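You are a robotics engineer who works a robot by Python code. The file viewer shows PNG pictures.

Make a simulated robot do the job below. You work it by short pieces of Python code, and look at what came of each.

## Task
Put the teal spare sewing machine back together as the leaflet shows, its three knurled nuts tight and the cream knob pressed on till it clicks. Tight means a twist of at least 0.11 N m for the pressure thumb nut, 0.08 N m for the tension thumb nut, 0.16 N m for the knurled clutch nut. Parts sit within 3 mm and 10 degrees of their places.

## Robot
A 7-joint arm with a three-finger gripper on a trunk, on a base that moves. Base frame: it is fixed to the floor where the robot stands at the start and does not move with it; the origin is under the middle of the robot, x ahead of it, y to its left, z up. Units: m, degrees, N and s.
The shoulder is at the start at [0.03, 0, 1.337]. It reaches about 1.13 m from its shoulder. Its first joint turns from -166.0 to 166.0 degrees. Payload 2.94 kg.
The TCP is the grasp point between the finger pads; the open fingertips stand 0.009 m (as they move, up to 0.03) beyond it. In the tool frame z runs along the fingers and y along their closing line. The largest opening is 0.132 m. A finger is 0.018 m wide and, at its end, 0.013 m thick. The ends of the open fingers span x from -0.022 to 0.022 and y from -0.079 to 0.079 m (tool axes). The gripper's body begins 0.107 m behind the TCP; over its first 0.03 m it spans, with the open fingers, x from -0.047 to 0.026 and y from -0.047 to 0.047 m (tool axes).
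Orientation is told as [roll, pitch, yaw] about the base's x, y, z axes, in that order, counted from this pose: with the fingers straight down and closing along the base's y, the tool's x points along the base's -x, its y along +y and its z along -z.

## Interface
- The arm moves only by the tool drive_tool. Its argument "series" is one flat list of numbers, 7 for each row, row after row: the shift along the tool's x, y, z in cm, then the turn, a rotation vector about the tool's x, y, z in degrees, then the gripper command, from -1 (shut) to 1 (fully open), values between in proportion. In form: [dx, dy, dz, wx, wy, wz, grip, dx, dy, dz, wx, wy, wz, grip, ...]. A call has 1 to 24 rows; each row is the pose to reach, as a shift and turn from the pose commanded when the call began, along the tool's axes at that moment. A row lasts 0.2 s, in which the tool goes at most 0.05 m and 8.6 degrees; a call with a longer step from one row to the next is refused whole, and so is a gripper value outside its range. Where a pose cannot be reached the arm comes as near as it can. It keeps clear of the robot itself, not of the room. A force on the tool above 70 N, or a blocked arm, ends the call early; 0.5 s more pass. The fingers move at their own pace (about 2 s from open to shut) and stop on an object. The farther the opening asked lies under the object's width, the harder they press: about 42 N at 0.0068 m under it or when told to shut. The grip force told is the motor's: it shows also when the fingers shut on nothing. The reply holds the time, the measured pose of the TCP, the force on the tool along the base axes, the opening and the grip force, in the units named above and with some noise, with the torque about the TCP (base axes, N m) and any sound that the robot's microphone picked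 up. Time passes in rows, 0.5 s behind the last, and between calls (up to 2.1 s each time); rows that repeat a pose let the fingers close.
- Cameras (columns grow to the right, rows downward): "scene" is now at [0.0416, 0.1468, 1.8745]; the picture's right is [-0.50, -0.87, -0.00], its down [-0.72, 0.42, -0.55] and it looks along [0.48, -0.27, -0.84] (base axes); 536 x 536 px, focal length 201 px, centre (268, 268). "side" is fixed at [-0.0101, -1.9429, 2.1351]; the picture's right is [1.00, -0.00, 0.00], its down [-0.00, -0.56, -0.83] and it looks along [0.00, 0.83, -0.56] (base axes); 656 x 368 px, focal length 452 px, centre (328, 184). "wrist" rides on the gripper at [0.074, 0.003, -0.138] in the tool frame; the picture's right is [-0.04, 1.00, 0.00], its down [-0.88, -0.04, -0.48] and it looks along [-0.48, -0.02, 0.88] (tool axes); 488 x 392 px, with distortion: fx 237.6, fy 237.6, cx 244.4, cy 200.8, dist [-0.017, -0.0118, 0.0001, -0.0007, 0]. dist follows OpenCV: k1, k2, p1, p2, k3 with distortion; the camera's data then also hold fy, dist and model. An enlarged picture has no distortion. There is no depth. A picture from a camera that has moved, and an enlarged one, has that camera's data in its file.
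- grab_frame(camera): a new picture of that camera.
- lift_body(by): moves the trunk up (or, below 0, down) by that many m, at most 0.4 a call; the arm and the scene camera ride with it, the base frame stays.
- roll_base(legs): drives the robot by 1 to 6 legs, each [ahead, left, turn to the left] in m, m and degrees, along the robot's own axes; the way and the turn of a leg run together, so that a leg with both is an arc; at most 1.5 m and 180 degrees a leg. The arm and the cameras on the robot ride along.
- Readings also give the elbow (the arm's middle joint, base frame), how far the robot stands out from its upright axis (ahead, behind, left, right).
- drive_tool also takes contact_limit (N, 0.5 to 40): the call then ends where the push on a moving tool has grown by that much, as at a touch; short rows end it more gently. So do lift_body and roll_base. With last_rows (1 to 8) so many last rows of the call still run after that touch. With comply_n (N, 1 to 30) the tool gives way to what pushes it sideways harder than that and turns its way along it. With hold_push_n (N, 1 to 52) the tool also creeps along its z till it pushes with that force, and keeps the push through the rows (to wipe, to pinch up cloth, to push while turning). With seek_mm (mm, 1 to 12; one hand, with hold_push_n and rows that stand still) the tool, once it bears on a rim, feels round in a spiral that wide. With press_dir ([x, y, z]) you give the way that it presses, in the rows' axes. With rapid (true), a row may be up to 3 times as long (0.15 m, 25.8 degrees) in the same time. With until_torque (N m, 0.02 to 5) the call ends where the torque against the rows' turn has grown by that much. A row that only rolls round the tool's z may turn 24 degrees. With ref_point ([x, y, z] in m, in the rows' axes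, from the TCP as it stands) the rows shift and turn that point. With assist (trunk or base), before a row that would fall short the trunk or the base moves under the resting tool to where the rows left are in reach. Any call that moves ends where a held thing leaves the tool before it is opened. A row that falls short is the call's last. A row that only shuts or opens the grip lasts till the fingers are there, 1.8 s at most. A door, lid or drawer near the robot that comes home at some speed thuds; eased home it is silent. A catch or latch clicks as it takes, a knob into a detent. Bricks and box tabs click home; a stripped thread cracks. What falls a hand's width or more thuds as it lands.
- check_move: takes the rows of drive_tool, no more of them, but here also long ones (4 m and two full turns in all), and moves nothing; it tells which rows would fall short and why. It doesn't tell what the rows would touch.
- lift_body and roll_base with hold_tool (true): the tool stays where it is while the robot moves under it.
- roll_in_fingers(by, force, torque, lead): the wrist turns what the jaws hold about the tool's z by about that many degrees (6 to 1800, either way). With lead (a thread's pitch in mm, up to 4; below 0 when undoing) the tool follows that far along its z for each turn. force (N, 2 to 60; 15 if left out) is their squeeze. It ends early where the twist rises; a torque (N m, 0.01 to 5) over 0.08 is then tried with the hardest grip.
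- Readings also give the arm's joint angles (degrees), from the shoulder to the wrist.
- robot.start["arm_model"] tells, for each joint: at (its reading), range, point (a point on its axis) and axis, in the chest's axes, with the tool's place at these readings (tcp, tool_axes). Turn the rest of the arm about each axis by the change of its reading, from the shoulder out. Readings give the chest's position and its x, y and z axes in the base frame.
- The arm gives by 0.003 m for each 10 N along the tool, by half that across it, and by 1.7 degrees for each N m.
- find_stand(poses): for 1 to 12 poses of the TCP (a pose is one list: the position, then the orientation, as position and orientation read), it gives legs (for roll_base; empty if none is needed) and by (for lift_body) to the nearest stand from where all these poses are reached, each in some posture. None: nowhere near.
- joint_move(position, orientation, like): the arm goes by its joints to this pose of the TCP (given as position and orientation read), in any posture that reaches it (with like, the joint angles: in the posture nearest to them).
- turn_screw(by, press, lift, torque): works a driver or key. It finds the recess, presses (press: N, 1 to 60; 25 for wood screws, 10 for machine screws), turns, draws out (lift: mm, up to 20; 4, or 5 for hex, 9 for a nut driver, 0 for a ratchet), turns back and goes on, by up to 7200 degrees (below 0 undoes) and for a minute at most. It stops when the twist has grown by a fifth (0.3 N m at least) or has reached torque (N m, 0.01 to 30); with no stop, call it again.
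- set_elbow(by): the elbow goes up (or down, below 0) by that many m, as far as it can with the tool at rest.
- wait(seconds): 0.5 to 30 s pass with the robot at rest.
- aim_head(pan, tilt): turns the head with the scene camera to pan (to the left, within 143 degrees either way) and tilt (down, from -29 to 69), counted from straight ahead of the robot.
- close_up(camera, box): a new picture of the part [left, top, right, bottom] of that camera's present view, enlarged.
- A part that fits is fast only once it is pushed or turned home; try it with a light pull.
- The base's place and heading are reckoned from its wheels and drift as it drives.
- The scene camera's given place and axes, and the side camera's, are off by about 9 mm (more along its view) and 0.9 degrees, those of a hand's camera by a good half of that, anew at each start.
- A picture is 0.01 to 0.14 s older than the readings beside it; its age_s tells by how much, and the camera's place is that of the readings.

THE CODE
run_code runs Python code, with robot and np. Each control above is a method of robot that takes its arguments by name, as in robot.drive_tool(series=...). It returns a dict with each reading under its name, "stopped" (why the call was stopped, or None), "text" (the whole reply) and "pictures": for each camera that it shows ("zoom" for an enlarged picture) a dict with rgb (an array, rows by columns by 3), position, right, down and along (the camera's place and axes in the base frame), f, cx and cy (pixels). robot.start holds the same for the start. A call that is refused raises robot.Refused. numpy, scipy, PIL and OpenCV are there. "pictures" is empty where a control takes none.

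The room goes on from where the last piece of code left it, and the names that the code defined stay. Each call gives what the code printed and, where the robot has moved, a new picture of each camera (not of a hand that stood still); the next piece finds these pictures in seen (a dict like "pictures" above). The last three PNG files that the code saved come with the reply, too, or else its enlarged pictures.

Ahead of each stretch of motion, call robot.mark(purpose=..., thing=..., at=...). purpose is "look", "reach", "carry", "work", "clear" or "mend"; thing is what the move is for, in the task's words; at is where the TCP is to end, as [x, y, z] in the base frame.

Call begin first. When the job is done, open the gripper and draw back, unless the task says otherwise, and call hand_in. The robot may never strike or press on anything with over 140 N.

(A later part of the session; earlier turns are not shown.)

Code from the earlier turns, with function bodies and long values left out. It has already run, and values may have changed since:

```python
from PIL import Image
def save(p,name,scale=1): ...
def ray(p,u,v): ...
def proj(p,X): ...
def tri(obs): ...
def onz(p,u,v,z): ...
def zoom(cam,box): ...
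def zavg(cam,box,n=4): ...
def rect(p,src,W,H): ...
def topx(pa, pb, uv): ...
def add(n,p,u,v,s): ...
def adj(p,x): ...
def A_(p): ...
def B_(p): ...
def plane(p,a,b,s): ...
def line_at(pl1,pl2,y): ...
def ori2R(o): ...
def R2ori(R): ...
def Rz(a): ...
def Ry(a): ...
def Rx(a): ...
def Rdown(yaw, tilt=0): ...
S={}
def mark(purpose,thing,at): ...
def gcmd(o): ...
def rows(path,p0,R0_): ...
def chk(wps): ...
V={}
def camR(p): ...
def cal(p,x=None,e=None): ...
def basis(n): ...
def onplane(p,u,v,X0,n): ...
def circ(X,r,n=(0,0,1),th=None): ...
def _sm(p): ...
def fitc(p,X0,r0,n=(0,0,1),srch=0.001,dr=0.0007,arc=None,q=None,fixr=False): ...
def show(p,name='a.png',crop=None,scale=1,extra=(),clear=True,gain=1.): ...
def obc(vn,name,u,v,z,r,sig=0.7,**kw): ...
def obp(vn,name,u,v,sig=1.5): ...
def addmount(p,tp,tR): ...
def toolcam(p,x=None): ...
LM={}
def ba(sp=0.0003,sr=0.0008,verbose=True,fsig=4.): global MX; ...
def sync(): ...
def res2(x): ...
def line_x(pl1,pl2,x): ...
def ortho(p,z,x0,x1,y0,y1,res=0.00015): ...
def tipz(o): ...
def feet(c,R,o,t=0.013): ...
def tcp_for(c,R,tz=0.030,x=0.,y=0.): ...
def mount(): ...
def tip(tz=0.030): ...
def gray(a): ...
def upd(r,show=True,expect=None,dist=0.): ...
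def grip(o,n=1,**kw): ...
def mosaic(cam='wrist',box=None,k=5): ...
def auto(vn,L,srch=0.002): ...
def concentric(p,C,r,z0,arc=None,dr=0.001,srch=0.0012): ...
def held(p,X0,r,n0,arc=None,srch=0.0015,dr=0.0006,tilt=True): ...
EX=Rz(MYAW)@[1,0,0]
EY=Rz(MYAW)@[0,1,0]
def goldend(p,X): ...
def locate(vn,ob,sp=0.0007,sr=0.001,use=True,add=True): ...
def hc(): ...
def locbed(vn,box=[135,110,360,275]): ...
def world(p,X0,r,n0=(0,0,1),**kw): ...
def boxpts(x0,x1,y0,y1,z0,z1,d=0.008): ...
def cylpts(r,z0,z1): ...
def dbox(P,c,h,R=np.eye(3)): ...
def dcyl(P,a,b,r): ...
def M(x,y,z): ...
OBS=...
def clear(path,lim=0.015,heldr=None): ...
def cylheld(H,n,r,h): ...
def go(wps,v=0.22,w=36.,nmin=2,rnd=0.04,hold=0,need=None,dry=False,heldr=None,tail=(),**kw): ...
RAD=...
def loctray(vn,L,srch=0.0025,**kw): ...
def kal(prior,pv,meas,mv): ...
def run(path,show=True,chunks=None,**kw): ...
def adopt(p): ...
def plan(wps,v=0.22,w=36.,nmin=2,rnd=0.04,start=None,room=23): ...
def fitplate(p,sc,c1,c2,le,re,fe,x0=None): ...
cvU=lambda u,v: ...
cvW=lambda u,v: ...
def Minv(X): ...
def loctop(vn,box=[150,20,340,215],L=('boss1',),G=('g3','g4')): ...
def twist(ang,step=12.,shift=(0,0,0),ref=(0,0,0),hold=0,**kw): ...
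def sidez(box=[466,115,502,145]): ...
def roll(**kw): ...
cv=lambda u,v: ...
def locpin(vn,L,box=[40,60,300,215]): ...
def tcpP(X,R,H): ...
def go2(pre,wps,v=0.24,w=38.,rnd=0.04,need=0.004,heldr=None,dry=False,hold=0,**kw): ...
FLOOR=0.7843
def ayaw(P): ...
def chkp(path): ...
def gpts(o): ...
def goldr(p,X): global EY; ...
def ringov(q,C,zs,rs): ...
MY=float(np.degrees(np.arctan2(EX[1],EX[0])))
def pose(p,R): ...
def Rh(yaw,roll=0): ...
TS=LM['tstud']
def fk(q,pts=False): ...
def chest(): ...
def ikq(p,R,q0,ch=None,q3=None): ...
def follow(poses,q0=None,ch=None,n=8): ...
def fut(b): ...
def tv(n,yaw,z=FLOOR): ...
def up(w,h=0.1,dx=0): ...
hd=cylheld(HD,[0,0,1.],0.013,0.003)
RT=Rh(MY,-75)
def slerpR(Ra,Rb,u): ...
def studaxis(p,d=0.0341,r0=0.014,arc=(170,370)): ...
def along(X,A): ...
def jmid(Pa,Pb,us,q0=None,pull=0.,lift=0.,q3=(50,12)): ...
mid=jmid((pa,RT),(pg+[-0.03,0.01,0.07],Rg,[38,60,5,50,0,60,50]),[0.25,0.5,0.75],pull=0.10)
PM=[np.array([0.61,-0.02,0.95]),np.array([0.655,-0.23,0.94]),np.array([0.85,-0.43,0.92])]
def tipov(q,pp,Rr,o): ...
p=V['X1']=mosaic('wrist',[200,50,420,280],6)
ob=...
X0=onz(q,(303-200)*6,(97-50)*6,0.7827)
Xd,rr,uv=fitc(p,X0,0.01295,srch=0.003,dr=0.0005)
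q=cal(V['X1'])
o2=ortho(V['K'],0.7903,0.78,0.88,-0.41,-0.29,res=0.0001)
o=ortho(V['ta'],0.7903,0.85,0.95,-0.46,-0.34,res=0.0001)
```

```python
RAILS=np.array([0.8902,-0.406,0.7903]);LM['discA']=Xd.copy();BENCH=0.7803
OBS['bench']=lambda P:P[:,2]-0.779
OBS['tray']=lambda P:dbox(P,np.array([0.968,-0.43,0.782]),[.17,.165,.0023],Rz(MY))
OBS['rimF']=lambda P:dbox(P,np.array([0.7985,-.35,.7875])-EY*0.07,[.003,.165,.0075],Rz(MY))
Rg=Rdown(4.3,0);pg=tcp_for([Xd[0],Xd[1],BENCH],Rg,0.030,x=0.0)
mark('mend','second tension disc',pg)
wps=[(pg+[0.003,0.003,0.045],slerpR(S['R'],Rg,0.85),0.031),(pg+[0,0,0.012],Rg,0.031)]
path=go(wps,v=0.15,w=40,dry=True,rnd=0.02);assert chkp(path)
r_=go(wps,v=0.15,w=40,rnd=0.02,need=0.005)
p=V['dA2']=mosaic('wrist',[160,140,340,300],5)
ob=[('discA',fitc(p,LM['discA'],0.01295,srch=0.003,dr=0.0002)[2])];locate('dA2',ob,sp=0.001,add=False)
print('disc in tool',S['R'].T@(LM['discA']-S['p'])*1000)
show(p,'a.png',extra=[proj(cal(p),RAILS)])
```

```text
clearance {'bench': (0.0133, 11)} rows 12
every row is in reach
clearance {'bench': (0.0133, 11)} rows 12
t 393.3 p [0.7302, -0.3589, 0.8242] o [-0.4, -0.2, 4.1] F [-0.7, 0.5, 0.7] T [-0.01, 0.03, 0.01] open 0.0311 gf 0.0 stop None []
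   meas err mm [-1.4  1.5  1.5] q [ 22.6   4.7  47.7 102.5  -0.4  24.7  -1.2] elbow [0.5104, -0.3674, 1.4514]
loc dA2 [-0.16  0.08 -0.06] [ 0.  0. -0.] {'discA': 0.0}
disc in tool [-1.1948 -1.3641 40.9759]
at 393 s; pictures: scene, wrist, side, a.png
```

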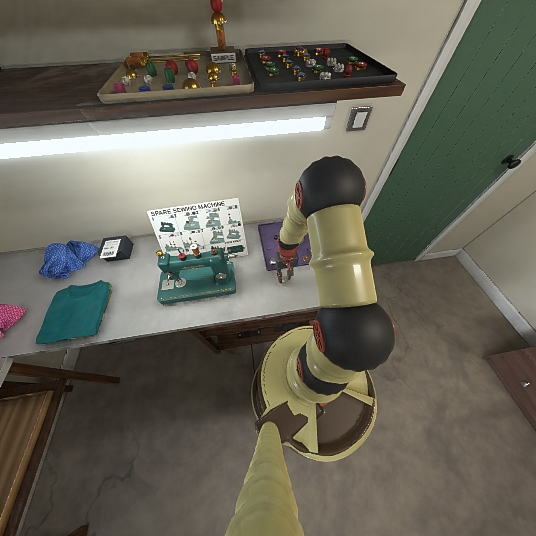

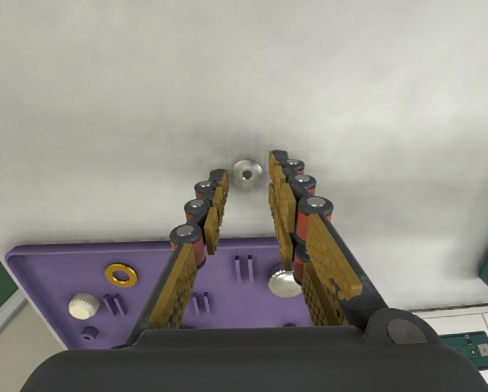

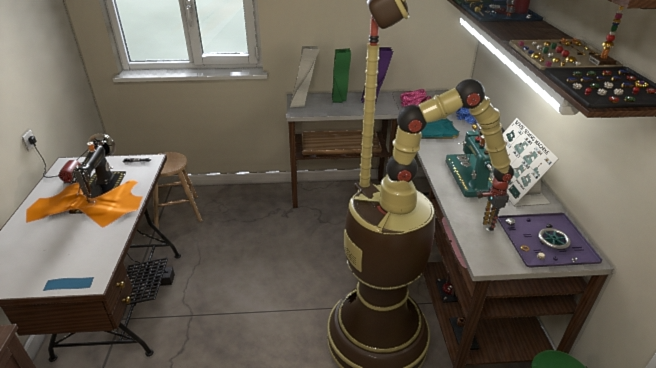

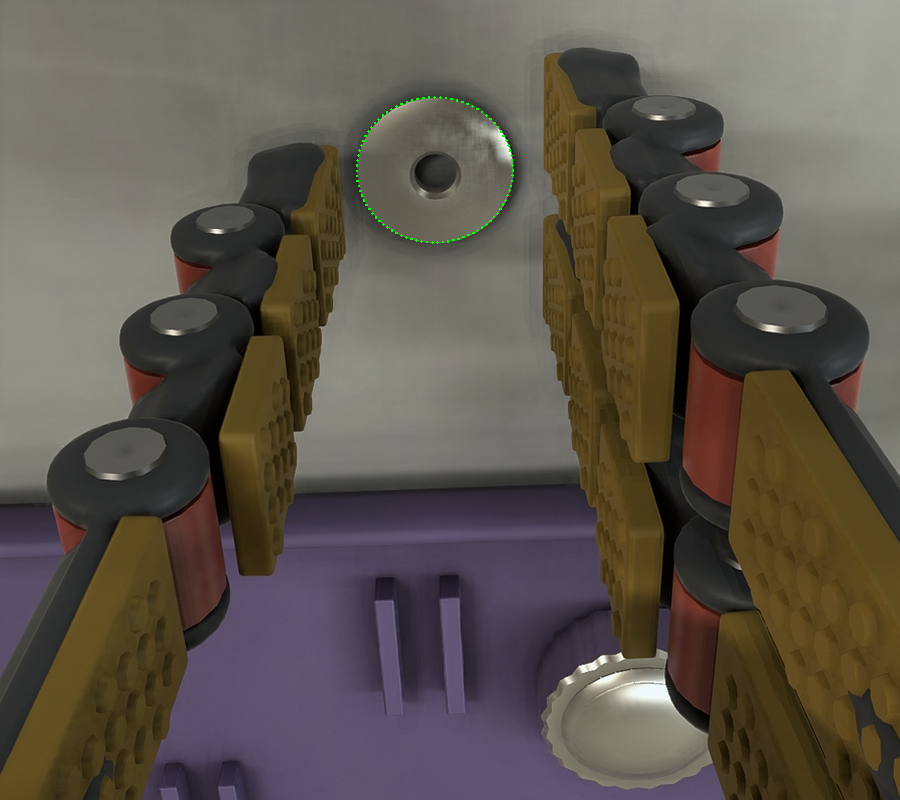

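```python
r_=go([(pg+[0,0,0.007],Rg,0.031),(pg+[0,0,0.0015],Rg,0.031)],v=0.03,rnd=0.003)
p=V['dA3']=mosaic('wrist',[200,140,300,220],6)
ob=[('discA',fitc(p,LM['discA'],0.01295,srch=0.003,dr=0.0002)[2])];locate('dA3',ob,add=False)
Hh=S['R'].T@(LM['discA']-S['p']);print('disc in tool',Hh*1000)
assert abs(Hh[1])<0.0016 and abs(Hh[0])<0.002
sh=[float(np.clip((Hh[0]-0.0002)*100,-0.2,0.2)),float(Hh[1]*100),0,0,0,0]
r_=robot.drive_tool(series=(sh+[gcmd(0.031)])*6+(sh+[gcmd(0.0230)])*2,hold_push_n=10);S['g']=0.0230;upd(r_)
p=V['dA4']=mosaic('wrist',[200,140,300,220],6)
H,n=held(p,[0.0,0,0.0275],0.01295,[0,0,-1.]);print(H*1000,n)
show(p,'a.png',scale=1.5)
```

```text
t 394.3 p [0.7324, -0.3598, 0.8126] o [-0.1, 0.0, 4.5] F [0.2, 0.7, -0.3] T [-0.03, 0.0, 0.04] open 0.0311 gf 0.0 stop None []
   meas err mm [0.7 0.9 1.1] q [ 22.9   6.2  48.2 101.5   0.1  23.9  -2.4] elbow [0.5226, -0.3678, 1.4446]
loc dA3 [ 0.38 -0.2   0.14] [-0. -0.  0.] {'discA': 0.0}
disc in tool [ 0.8958 -0.3116 29.9799]
t 397.0 p [0.7314, -0.359, 0.8098] o [-0.1, 0.0, 4.5] F [-0.6, -1.6, 9.2] T [-0.03, 0.05, -0.03] open 0.0252 gf 8.3 stop None ['mean force: [-1.55, 0.12, 9.75]']
[ 0.5925  0.0135 26.1011] [-0.0015 -0.0077 -1.    ]
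at 397 s; pictures: scene, wrist, side, a.png
```

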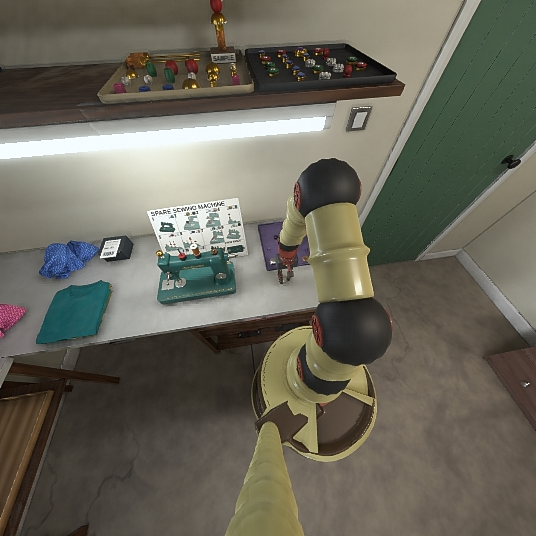

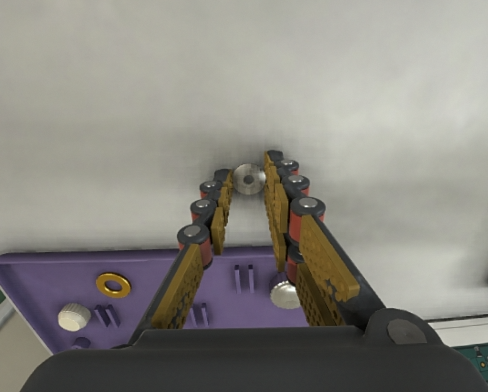

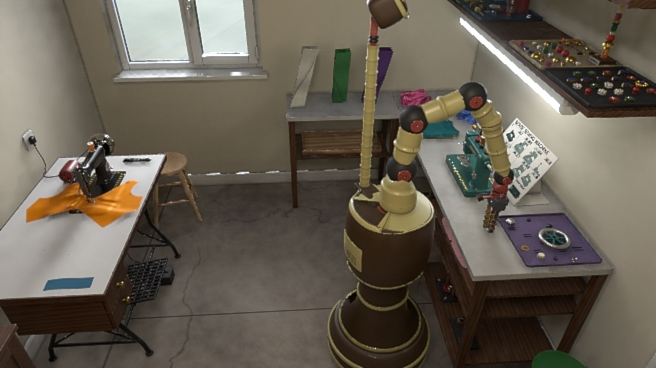

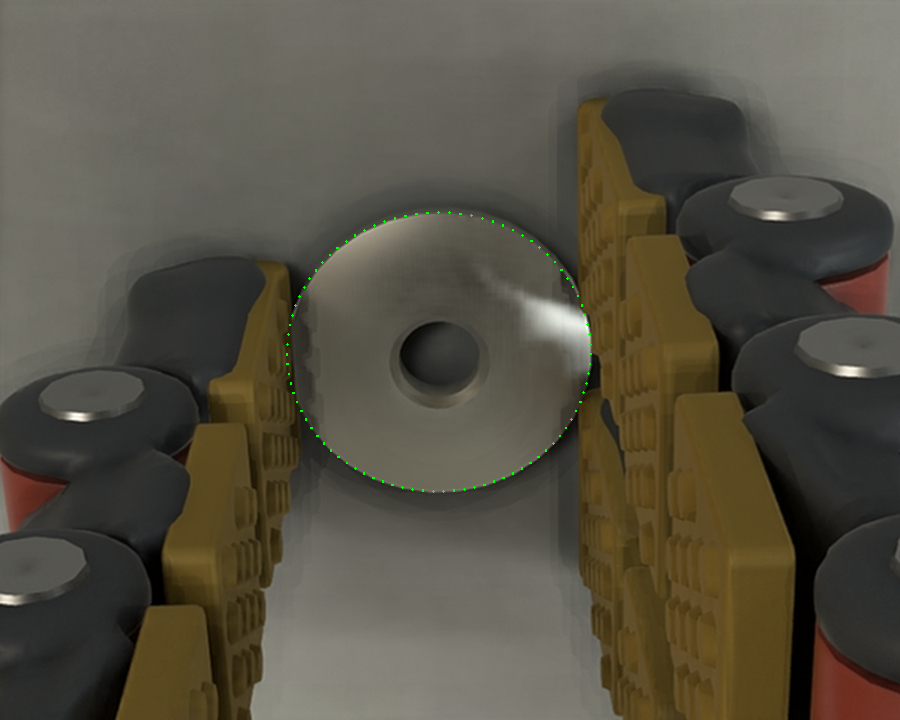

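```python
S['c']=S['p']-[0,0,0.004];S['cv']=0.001**2;g_=S['g'];p0=S['p'].copy()
HD2=np.array([0.0,0.0,0.0299]);pr=tcpP(RAILS,Rg,HD2)
mark('mend','second tension disc',pr-[0,0,0.003])
wps=[(p0+[0.004,0,0.026],Rg,g_),(np.r_[pr[:2]+[-0.01,0.002],p0[2]+0.026],Rg,g_),(pr+[0,0,0.005],Rg,g_)]
r_=go(wps,v=0.095,rnd=0.012)
p=V['dA5']=mosaic('wrist',[30,10,380,230],5);q=cal(p)
ob=[('hold1',fitc(p,LM['hold1'],0.0088,srch=0.003,dr=0.0002)[2]),('washer',fitc(p,LM['washer'],RAD['washer'],srch=0.003,dr=0.0002)[2])]
show(p,'a.png',extra=[proj(q,RAILS+np.array([[a*0.016,b*0.0083,0] for a,b in((1,1),(1,-1),(-1,-1),(-1,1),(1,1))])@Rz(4.3).T)],scale=0.9)
print(S['R'].T@(RAILS-S['p'])*1000)
```

```text
t 400.0 p [0.8921, -0.4063, 0.8257] o [0.0, 0.1, 4.5] F [0.1, 0.7, 0.7] T [0.01, -0.02, 0.0] open 0.0252 gf 9.1 stop None []
   meas err mm [ 1.3 -0.1  0.4] q [27.9 23.7 38.6 79.6  0.2 37.9 -7.4] elbow [0.5977, -0.3905, 1.3974]
[ 1.1212  0.1339 35.2382]
at 400 s; pictures: scene, wrist, side, a.png
```

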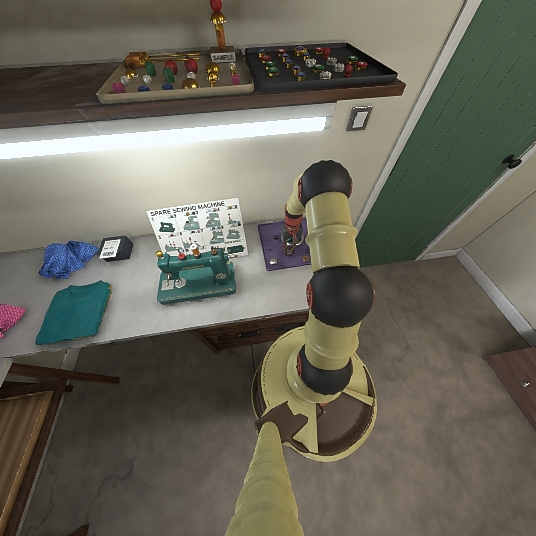

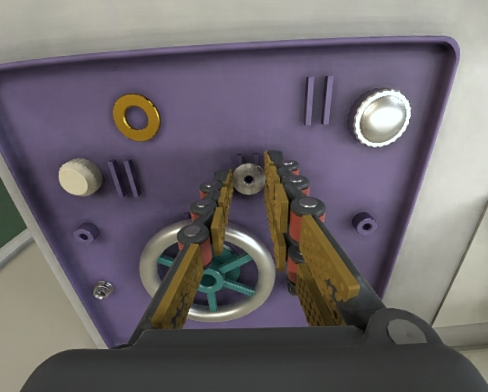

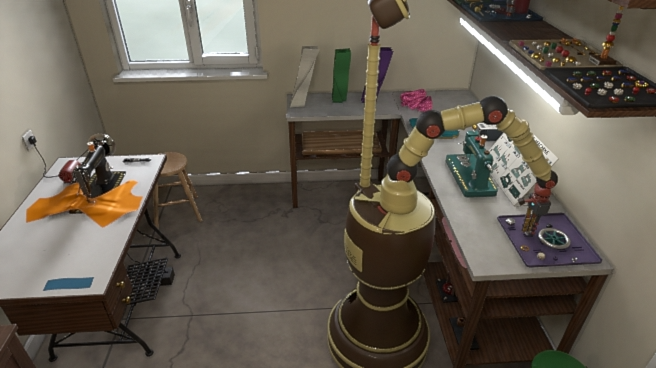

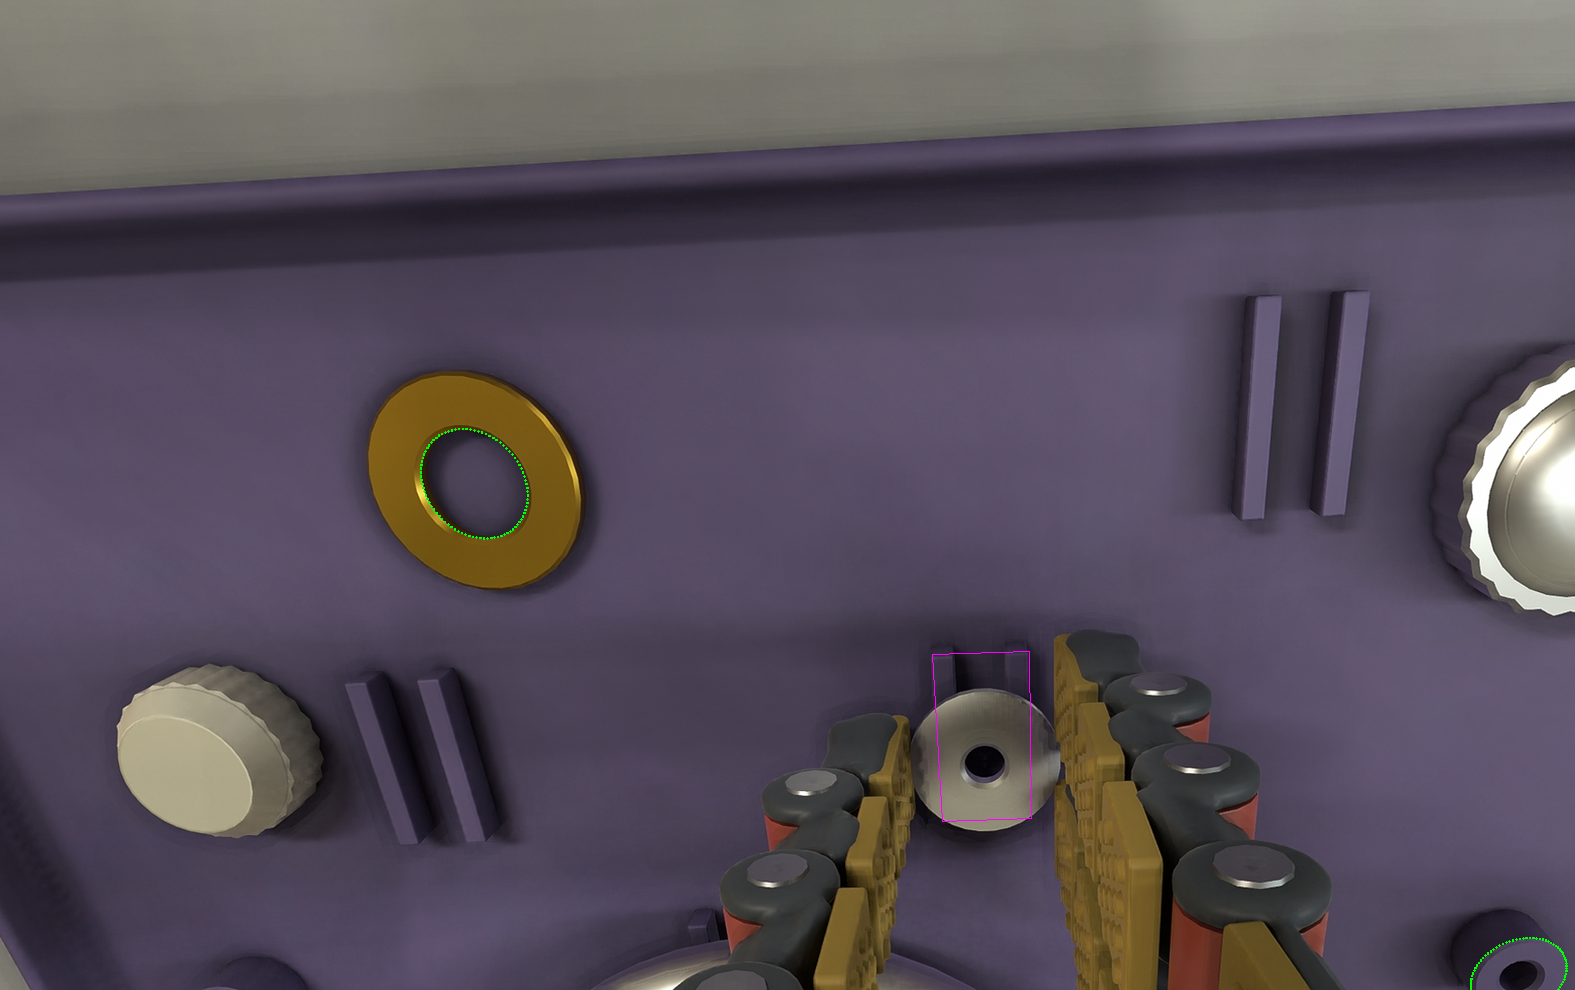

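```python
r_=go([(S['c']+[-0.0005,0,-0.008],Rg,g_)],v=0.012,contact_limit=3)
z0=S['p'][2];print('tip over rails',(z0-0.030-0.7903)*1000)
assert r_['stopped'] and S['open']>0.0245
c_=S['c'].copy()
r_=run([(c_,Rg,0.029),(c_,Rg,0.029),(c_-[0,0,0.0015],Rg,0.029),(c_-[0,0,0.0027],Rg,0.029),(c_-[0,0,0.0027],Rg,0.029),(c_-[0,0,0.0027],Rg,0.0215),(c_-[0,0,0.0027],Rg,0.0215)])
p=V['dA6']=mosaic('wrist',[200,140,300,220],6)
H,n=held(p,[0.0,0,0.025],0.01295,[0,0,-1.]);print(H*1000,n,(S['p'][2]-0.030-0.7903)*1000)
show(p,'a.png',scale=1.5)
```

```text
t 401.5 p [0.8905, -0.4076, 0.8215] o [0.0, 0.1, 4.5] F [0.5, -0.7, -1.1] T [-0.01, -0.01, -0.03] open 0.0252 gf 8.6 stop stopped in row 5: the force on the tool changed by as much as was asked; the commanded pose now lies on the row's line, as far along as the tool got ["stopped in row 5: the force on the tool changed by as much as was asked; the commanded pose now lies on the row's line, as far along as the tool got"]
   meas err mm [ 0.3 -1.4  3.8] q [28.  24.1 38.8 79.5  0.3 37.5 -7.6] elbow [0.6023, -0.3934, 1.3928]
tip over rails 0.9314915044246197
t 403.7 p [0.8908, -0.4064, 0.8169] o [0.2, -0.1, 4.0] F [0.3, 0.3, -0.3] T [-0.04, 0.01, -0.02] open 0.0252 gf 15.9 stop None ['mean force: [0.14, 0.02, 0.2]']
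   meas err mm [-0.5  1.4 -1.6] q [28.  24.2 39.  79.5  0.4 36.9 -7.1] elbow [0.6013, -0.3947, 1.3919]
[ 0.1883  0.0668 22.9274] [ 0.0551  0.0049 -0.9985] -2.8361554869629213
at 404 s; pictures: scene, wrist, side, a.png
```

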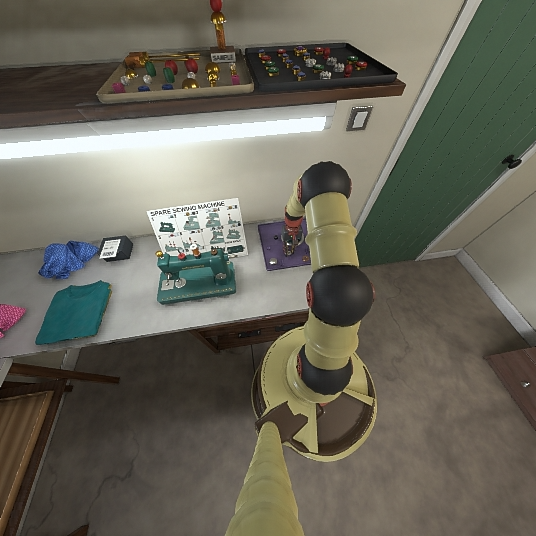

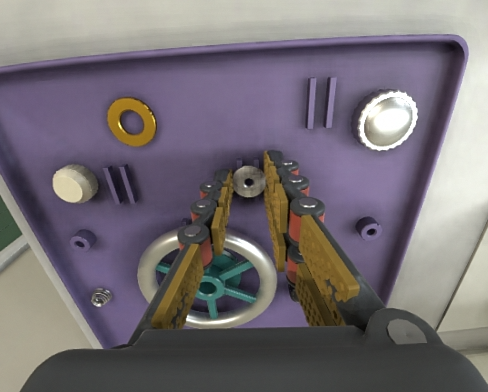

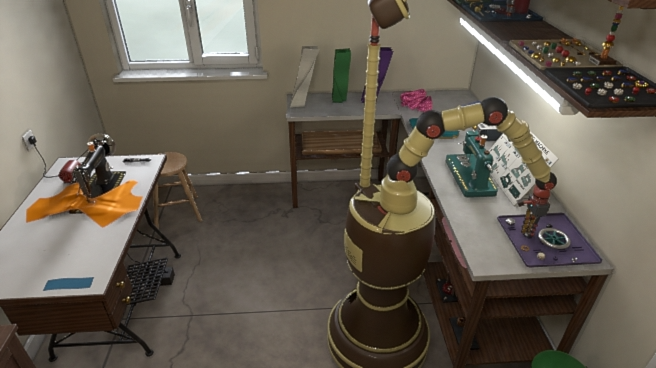

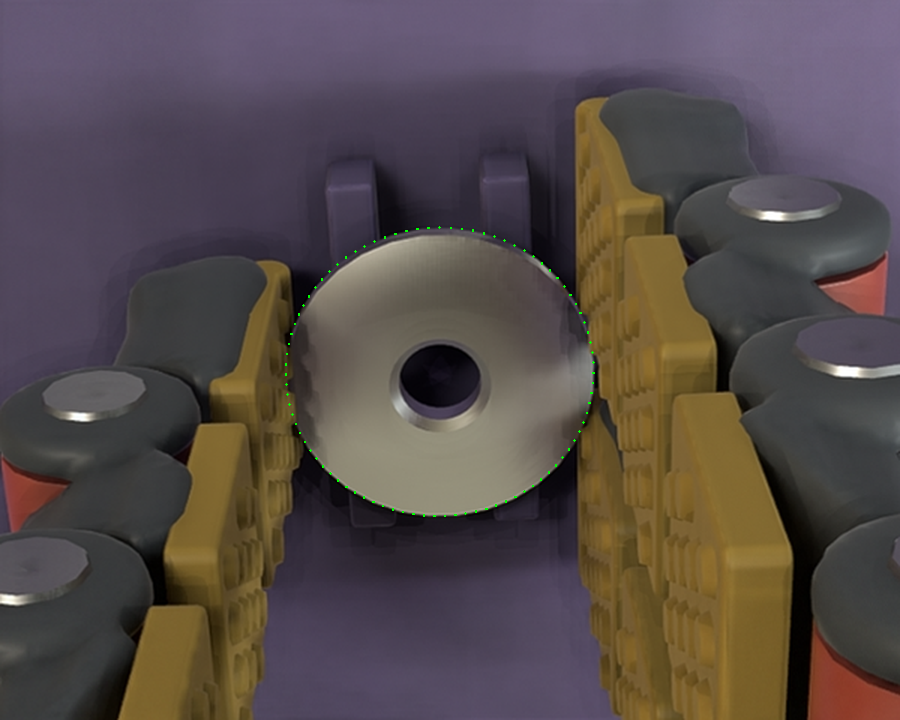

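```python
HD2=np.array([-0.0007,0.0001,0.0266]);g_=S['g'];p0=S['c'].copy()
hov=tcpP(TS-EX*0.022,RT,HD2)
def tostud(p0,R0_,hov,RT,g_,lift=0.06,back=0.022):
    P1=np.array([0.66,-0.19,0.94]);R1=slerpR(R0_,RT,0.22)
    return [(p0+[-0.005,0,lift],R0_,g_),(P1,R1,g_),(np.array([0.607,0.03,0.952]),slerpR(R0_,RT,0.72),g_),(hov-EX*back,RT,g_),(hov,RT,g_)]
wps=tostud(p0,Rg,hov,RT,g_)
follow(wps,n=6)
path=go(wps,v=0.24,w=42,dry=True,heldr=hd,rnd=0.035);ok=chkp(path);clear(path,lim=0.05,heldr=hd);print(plan.ns)
```

```text
[ 0.886 -0.407  0.878] [28. 19. 37. 81.  0. 42. -8.] 0.0
[ 0.66 -0.19  0.94] [-14. -12.  42. 117. -40.  30.  57.] 0.0
[0.607 0.03  0.952] [-56.  12.  47.  99. -80.  69.  95.] 0.0
[0.606 0.132 0.95 ] [-59.  28.  48.  87. -99.  87.  89.] 0.0
[0.627 0.133 0.95 ] [ -57.   29.   47.   87. -101.   87.   88.] 0.0
clearance {'bench': (0.0121, 0), 'tray': (0.0068, 0)} rows 30
every row is in reach
clearance {'tstud': (0.0228, 29), 'bench': (0.0121, 0), 'wheel': (0.0248, 0), 'cnut': (0.0458, 0), 'tray': (0.0068, 0)} rows 30
[14, 16]
at 404 s; pictures: scene, wrist, side
```

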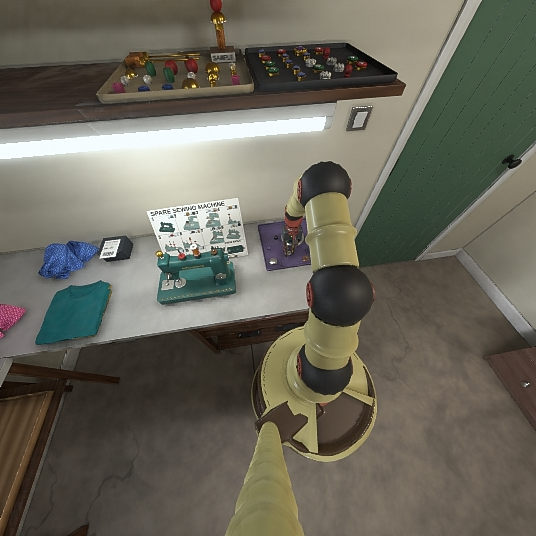

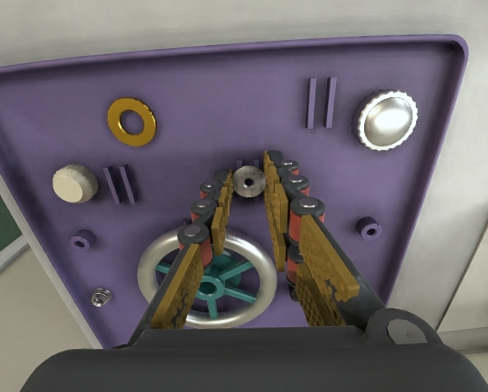

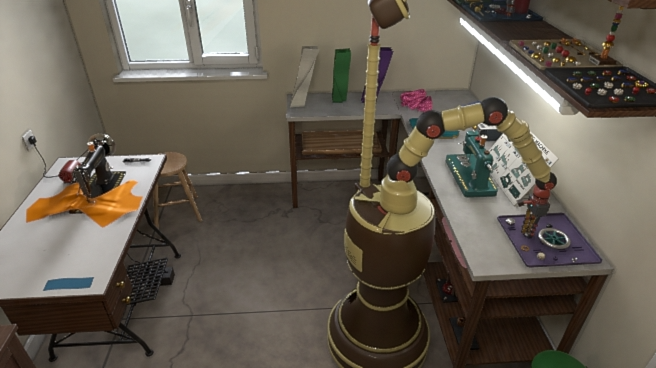

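```python
def tostud(p0,R0_,hov,RT,g_,lift=0.06,back=0.022,f=(0.42,0.86)):
    return [(p0+[-0.005,0,lift],R0_,g_),(np.array([0.665,-0.18,0.94]),slerpR(R0_,RT,f[0]),g_),(np.array([0.607,0.04,0.952]),slerpR(R0_,RT,f[1]),g_),(hov-EX*back,RT,g_),(hov,RT,g_)]
wps=tostud(p0,Rg,hov,RT,g_)
follow(wps,n=6)
path=go(wps,v=0.24,w=42,dry=True,heldr=hd,rnd=0.035);assert chkp(path);assert clear(path,lim=0.05,heldr=hd)>0.005;print(plan.ns)
mark('carry','second tension disc',tcpP(TS+EX*0.030,RT,HD2))
r_=go(wps,v=0.24,w=42,rnd=0.035)
p=V['t4']=mosaic('wrist',[190,110,310,220],6);q=cal(p)
H,n=held(p,[0.0,0,0.0245],0.01295,[0,0,-1.],arc=(-20,200));print(H*1000,n)
A=studaxis(p);print('disc',along(S['p']+S['R']@HD2,A))
show(p,'a.png',scale=1.5)
```

```text
[ 0.886 -0.407  0.878] [28. 19. 37. 81.  0. 42. -8.] 0.0
[ 0.665 -0.18   0.94 ] [-25. -10.  45. 121. -78.  38.  90.] 0.0
[0.607 0.04  0.952] [-58.  17.  49.  99. -90.  78.  97.] 0.0
[0.606 0.132 0.95 ] [-59.  28.  48.  87. -99.  87.  89.] 0.0
[0.627 0.133 0.95 ] [ -57.   28.   48.   87. -101.   87.   88.] 0.0
clearance {'bench': (0.0123, 0), 'tray': (0.007, 0)} rows 23
every row is in reach
clearance {'tstud': (0.0228, 22), 'bench': (0.0123, 0), 'wheel': (0.0248, 0), 'cnut': (0.0459, 0), 'tray': (0.007, 0)} rows 23
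[23]
t 409.2 p [0.6291, 0.1351, 0.9505] o [-90.0, -15.3, 93.7] F [-0.2, 1.0, 0.1] T [0.02, 0.03, 0.0] open 0.0249 gf 14.2 stop None []
   meas err mm [ 1.4  1.  -0. ] q [ -56.9   12.1   77.5   63.4 -100.5   84.8   79. ] elbow [0.3304, -0.1104, 1.3046]
[ 0.0905 -0.0405 22.0126] [ 0.0024 -0.0138 -0.9999]
base off [ 0.03 -0.38 -0.89] 27.94
disc [-20.54   1.21   0.85]
at 409 s; pictures: scene, wrist, side, a.png
```

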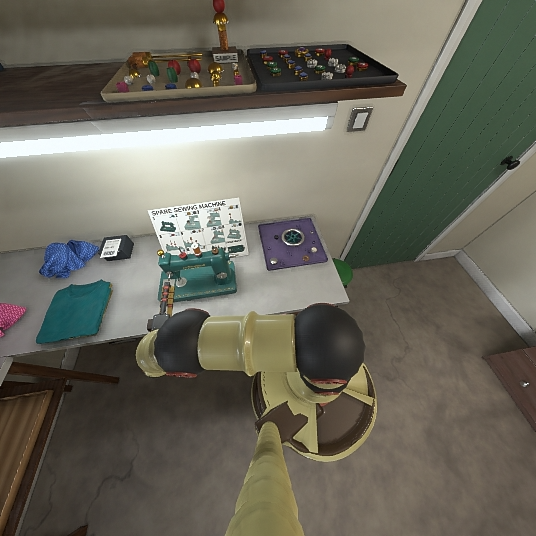

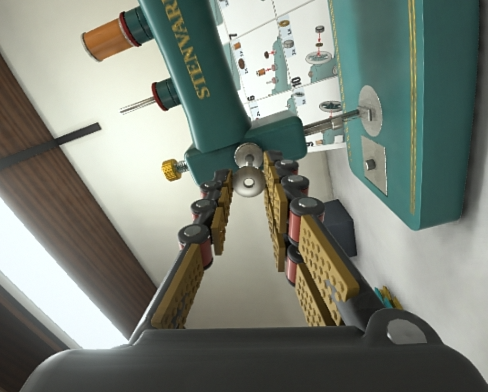

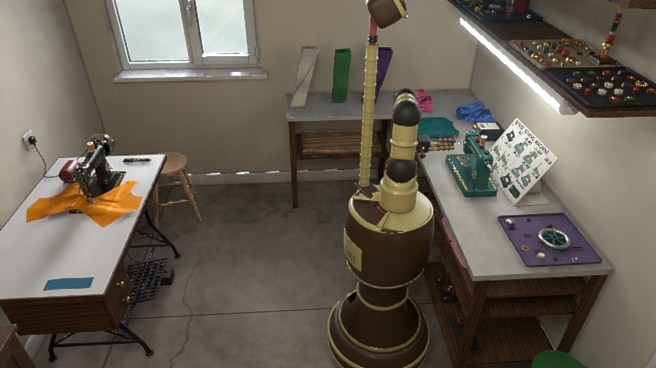

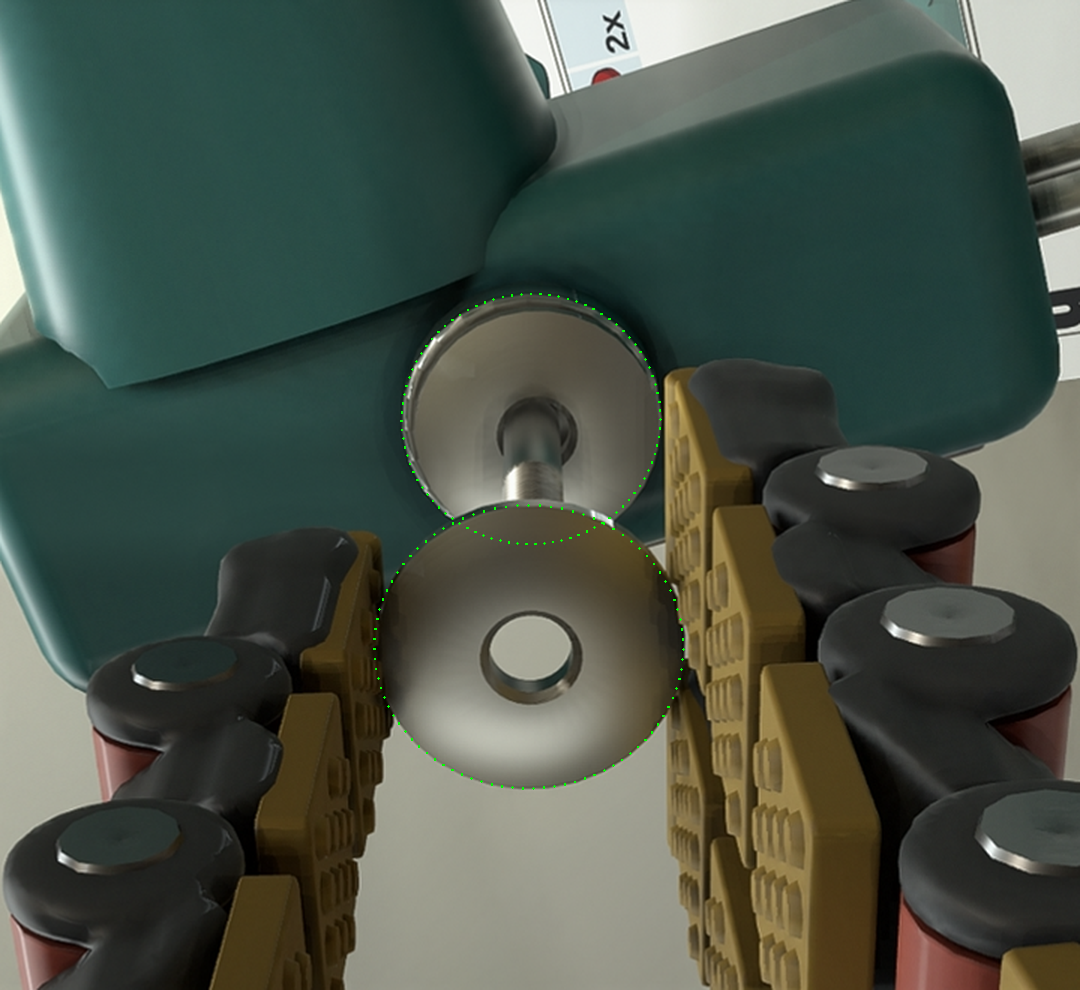

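```python
HD2=np.array([-0.0006,0.0,0.0264])
wps=[(tcpP(A-EX*0.004,RT,HD2),RT),(tcpP(A+EX*0.032,RT,HD2),RT)]
r_=go(wps,v=0.02,rnd=0.002,contact_limit=4)
print('disc',along(S['p']+S['R']@HD2,A))
p=V['t5']=mosaic('wrist',[190,120,310,230],6);show(p,'a.png',scale=1.5)
```

```text
t 412.7 p [0.6779, 0.1375, 0.95] o [-89.9, -14.7, 93.9] F [-1.2, 2.3, -0.8] T [0.04, -0.01, 0.07] open 0.0249 gf 15.8 stop stopped in row 15: the force on the tool changed by as much as was asked; the commanded pose now lies on the row's line, as far along as the tool got ["stopped in row 15: the force on the tool changed by as much as was asked; the commanded pose now lies on the row's line, as far along as the tool got"]
   meas err mm [-4.1  1.   0.4] q [ -51.5   13.6   76.5   62.1 -105.3   82.1   78.3] elbow [0.3549, -0.11, 1.2983]
disc [27.94  1.32  0.36]
at 413 s; pictures: scene, wrist, side, a.png
```

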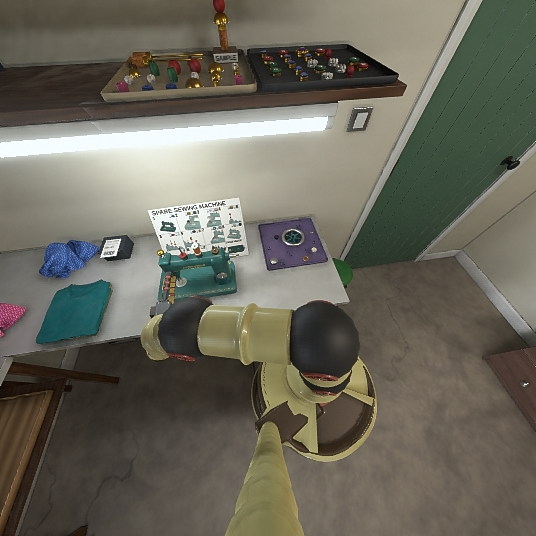

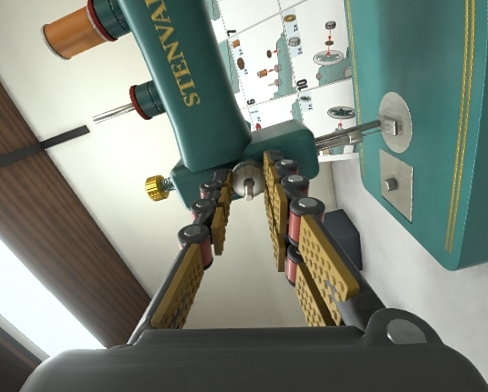

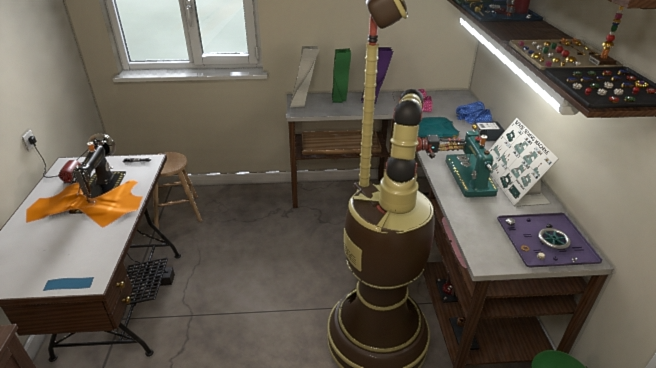

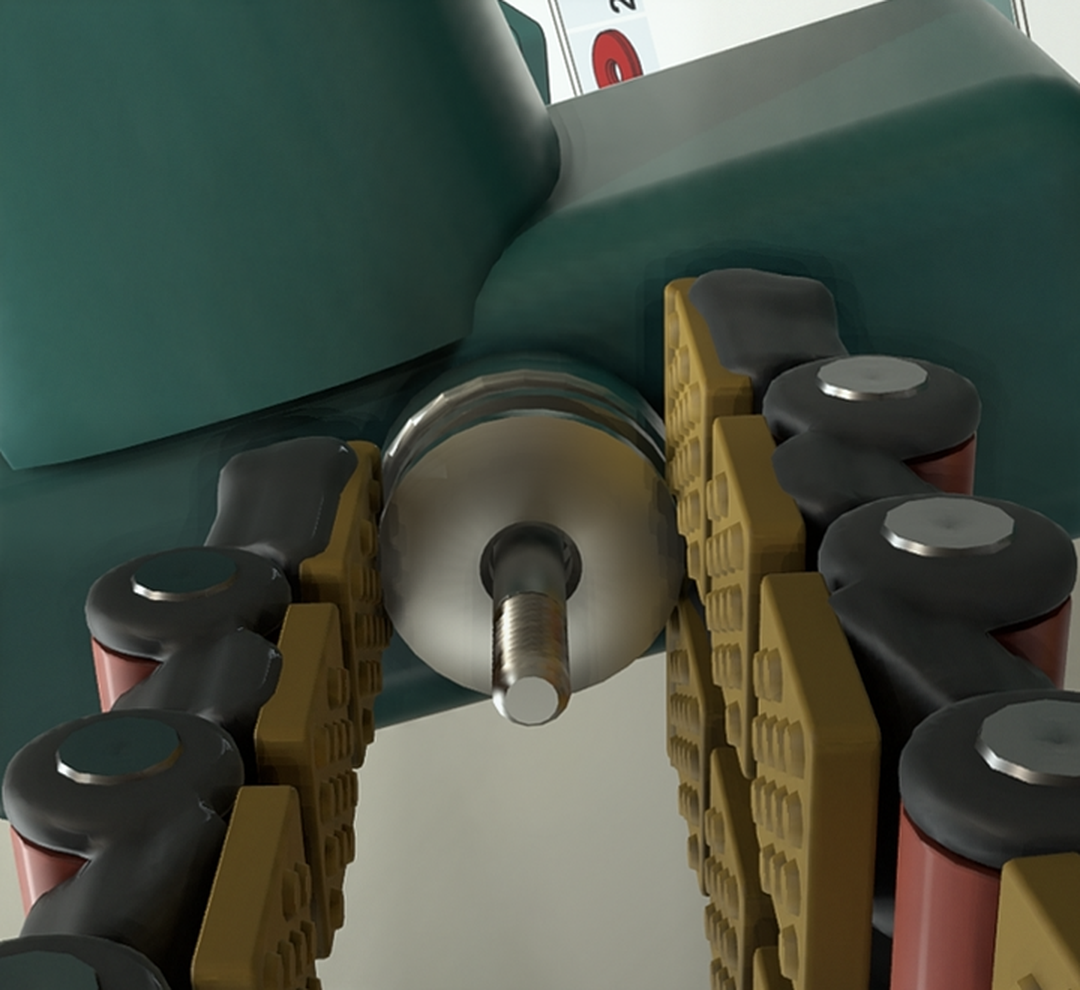

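```python
mark('clear','second tension disc',S['p']-EX*0.065)
c_=S['c'].copy();R_=S['R']
r_=run([(c_,R_,0.034),(c_,R_,0.034)])
pk=mosaic('wrist',[190,120,310,230],6);show(pk,'b.png',scale=1.)
OBS.pop('tspring',None)
Rg=Rdown(-66,0);X=LM['tspring'];pg=tcp_for([X[0],X[1],FLOOR],Rg,0.030,x=0.0)
pa=S['c']-EX*0.066
wps=[(pa,RT,0.034)]+[(a,b[1],0.027) for a,b in zip(PM,mid)]+[(pg+[-0.02,0.012,0.065],Rg,0.027),(pg+[0,0,0.024],Rg,0.027)]
path=go(wps,v=0.245,w=42,dry=True,rnd=0.035);assert chkp(path);assert clear(path,lim=0.045)>0.004
mark('reach','tension spring',pg)
r_=go(wps,v=0.245,w=42,rnd=0.035)
p=V['spa']=mosaic('wrist',[40,60,330,220],6);q=cal(p)
ob=[(n,fitc(p,LM[n],r0,srch=0.004,dr=0.0002)[2]) for n,r0 in(('hold2',0.0088),('knob',0.0108))];locate('spa',ob,sp=0.001,add=False);q=cal(p)
show(p,'a.png',extra=tipov(q,pg,Rg,0.026)+ringov(q,X,[0.7843,0.7953],[0.0096,0.0066]),gain=1.3)
```

```text
t 413.6 p [0.6786, 0.1368, 0.9498] o [-89.9, -14.7, 93.8] F [0.2, -0.9, -0.4] T [0.01, -0.01, 0.01] open 0.0343 gf 0.1 stop None ['mean force: [-0.43, 0.83, 0.02]']
   meas err mm [ 0.3 -1.  -0.6] q [ -51.5   13.6   76.5   62.2 -105.3   82.1   78.2] elbow [0.3549, -0.11, 1.2983]
clearance {'head': (0.0117, 0), 'arm': (0.0107, 0), 'tstud': (0.0113, 0), 'tbase': (0.0087, 0), 'rimR': (0.0139, 33)} rows 34
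every row is in reach
clearance {'head': (0.0117, 0), 'arm': (0.0107, 0), 'pillar': (0.0407, 18), 'tstud': (0.0113, 0), 'tbase': (0.0087, 0), 'shaft': (0.0383, 19), 'bench': (0.0293, 33), 'wheel': (0.033, 29), 'hold2': (0.0426, 31), 'rimR': (0.0139, 33), 'tray': (0.024, 33)} rows 34
t 417.2 p [0.6552, -0.2183, 0.9406] o [-52.4, -14.9, 4.8] F [-0.1, 0.2, 0.6] T [0.0, -0.02, -0.04] open 0.027 gf 0.1 stop None []
t 421.7 p [1.0305, -0.5599, 0.8385] o [0.1, 0.1, -66.3] F [0.3, -0.3, 0.6] T [-0.01, -0.02, 0.02] open 0.027 gf 0.0 stop None []
   meas err mm [-1.8  0.3 -0.2] q [39.1 40.2 44.6 33.9  0.2 61.  52.2] elbow [0.6488, -0.4662, 1.2733]
loc spa [-0.21 -0.5  -0.42] [-0.01 -0.02 -0.05] {'hold2': 1.1, 'knob': 0.8}
at 422 s; pictures: scene, wrist, side, b.png, a.png
```

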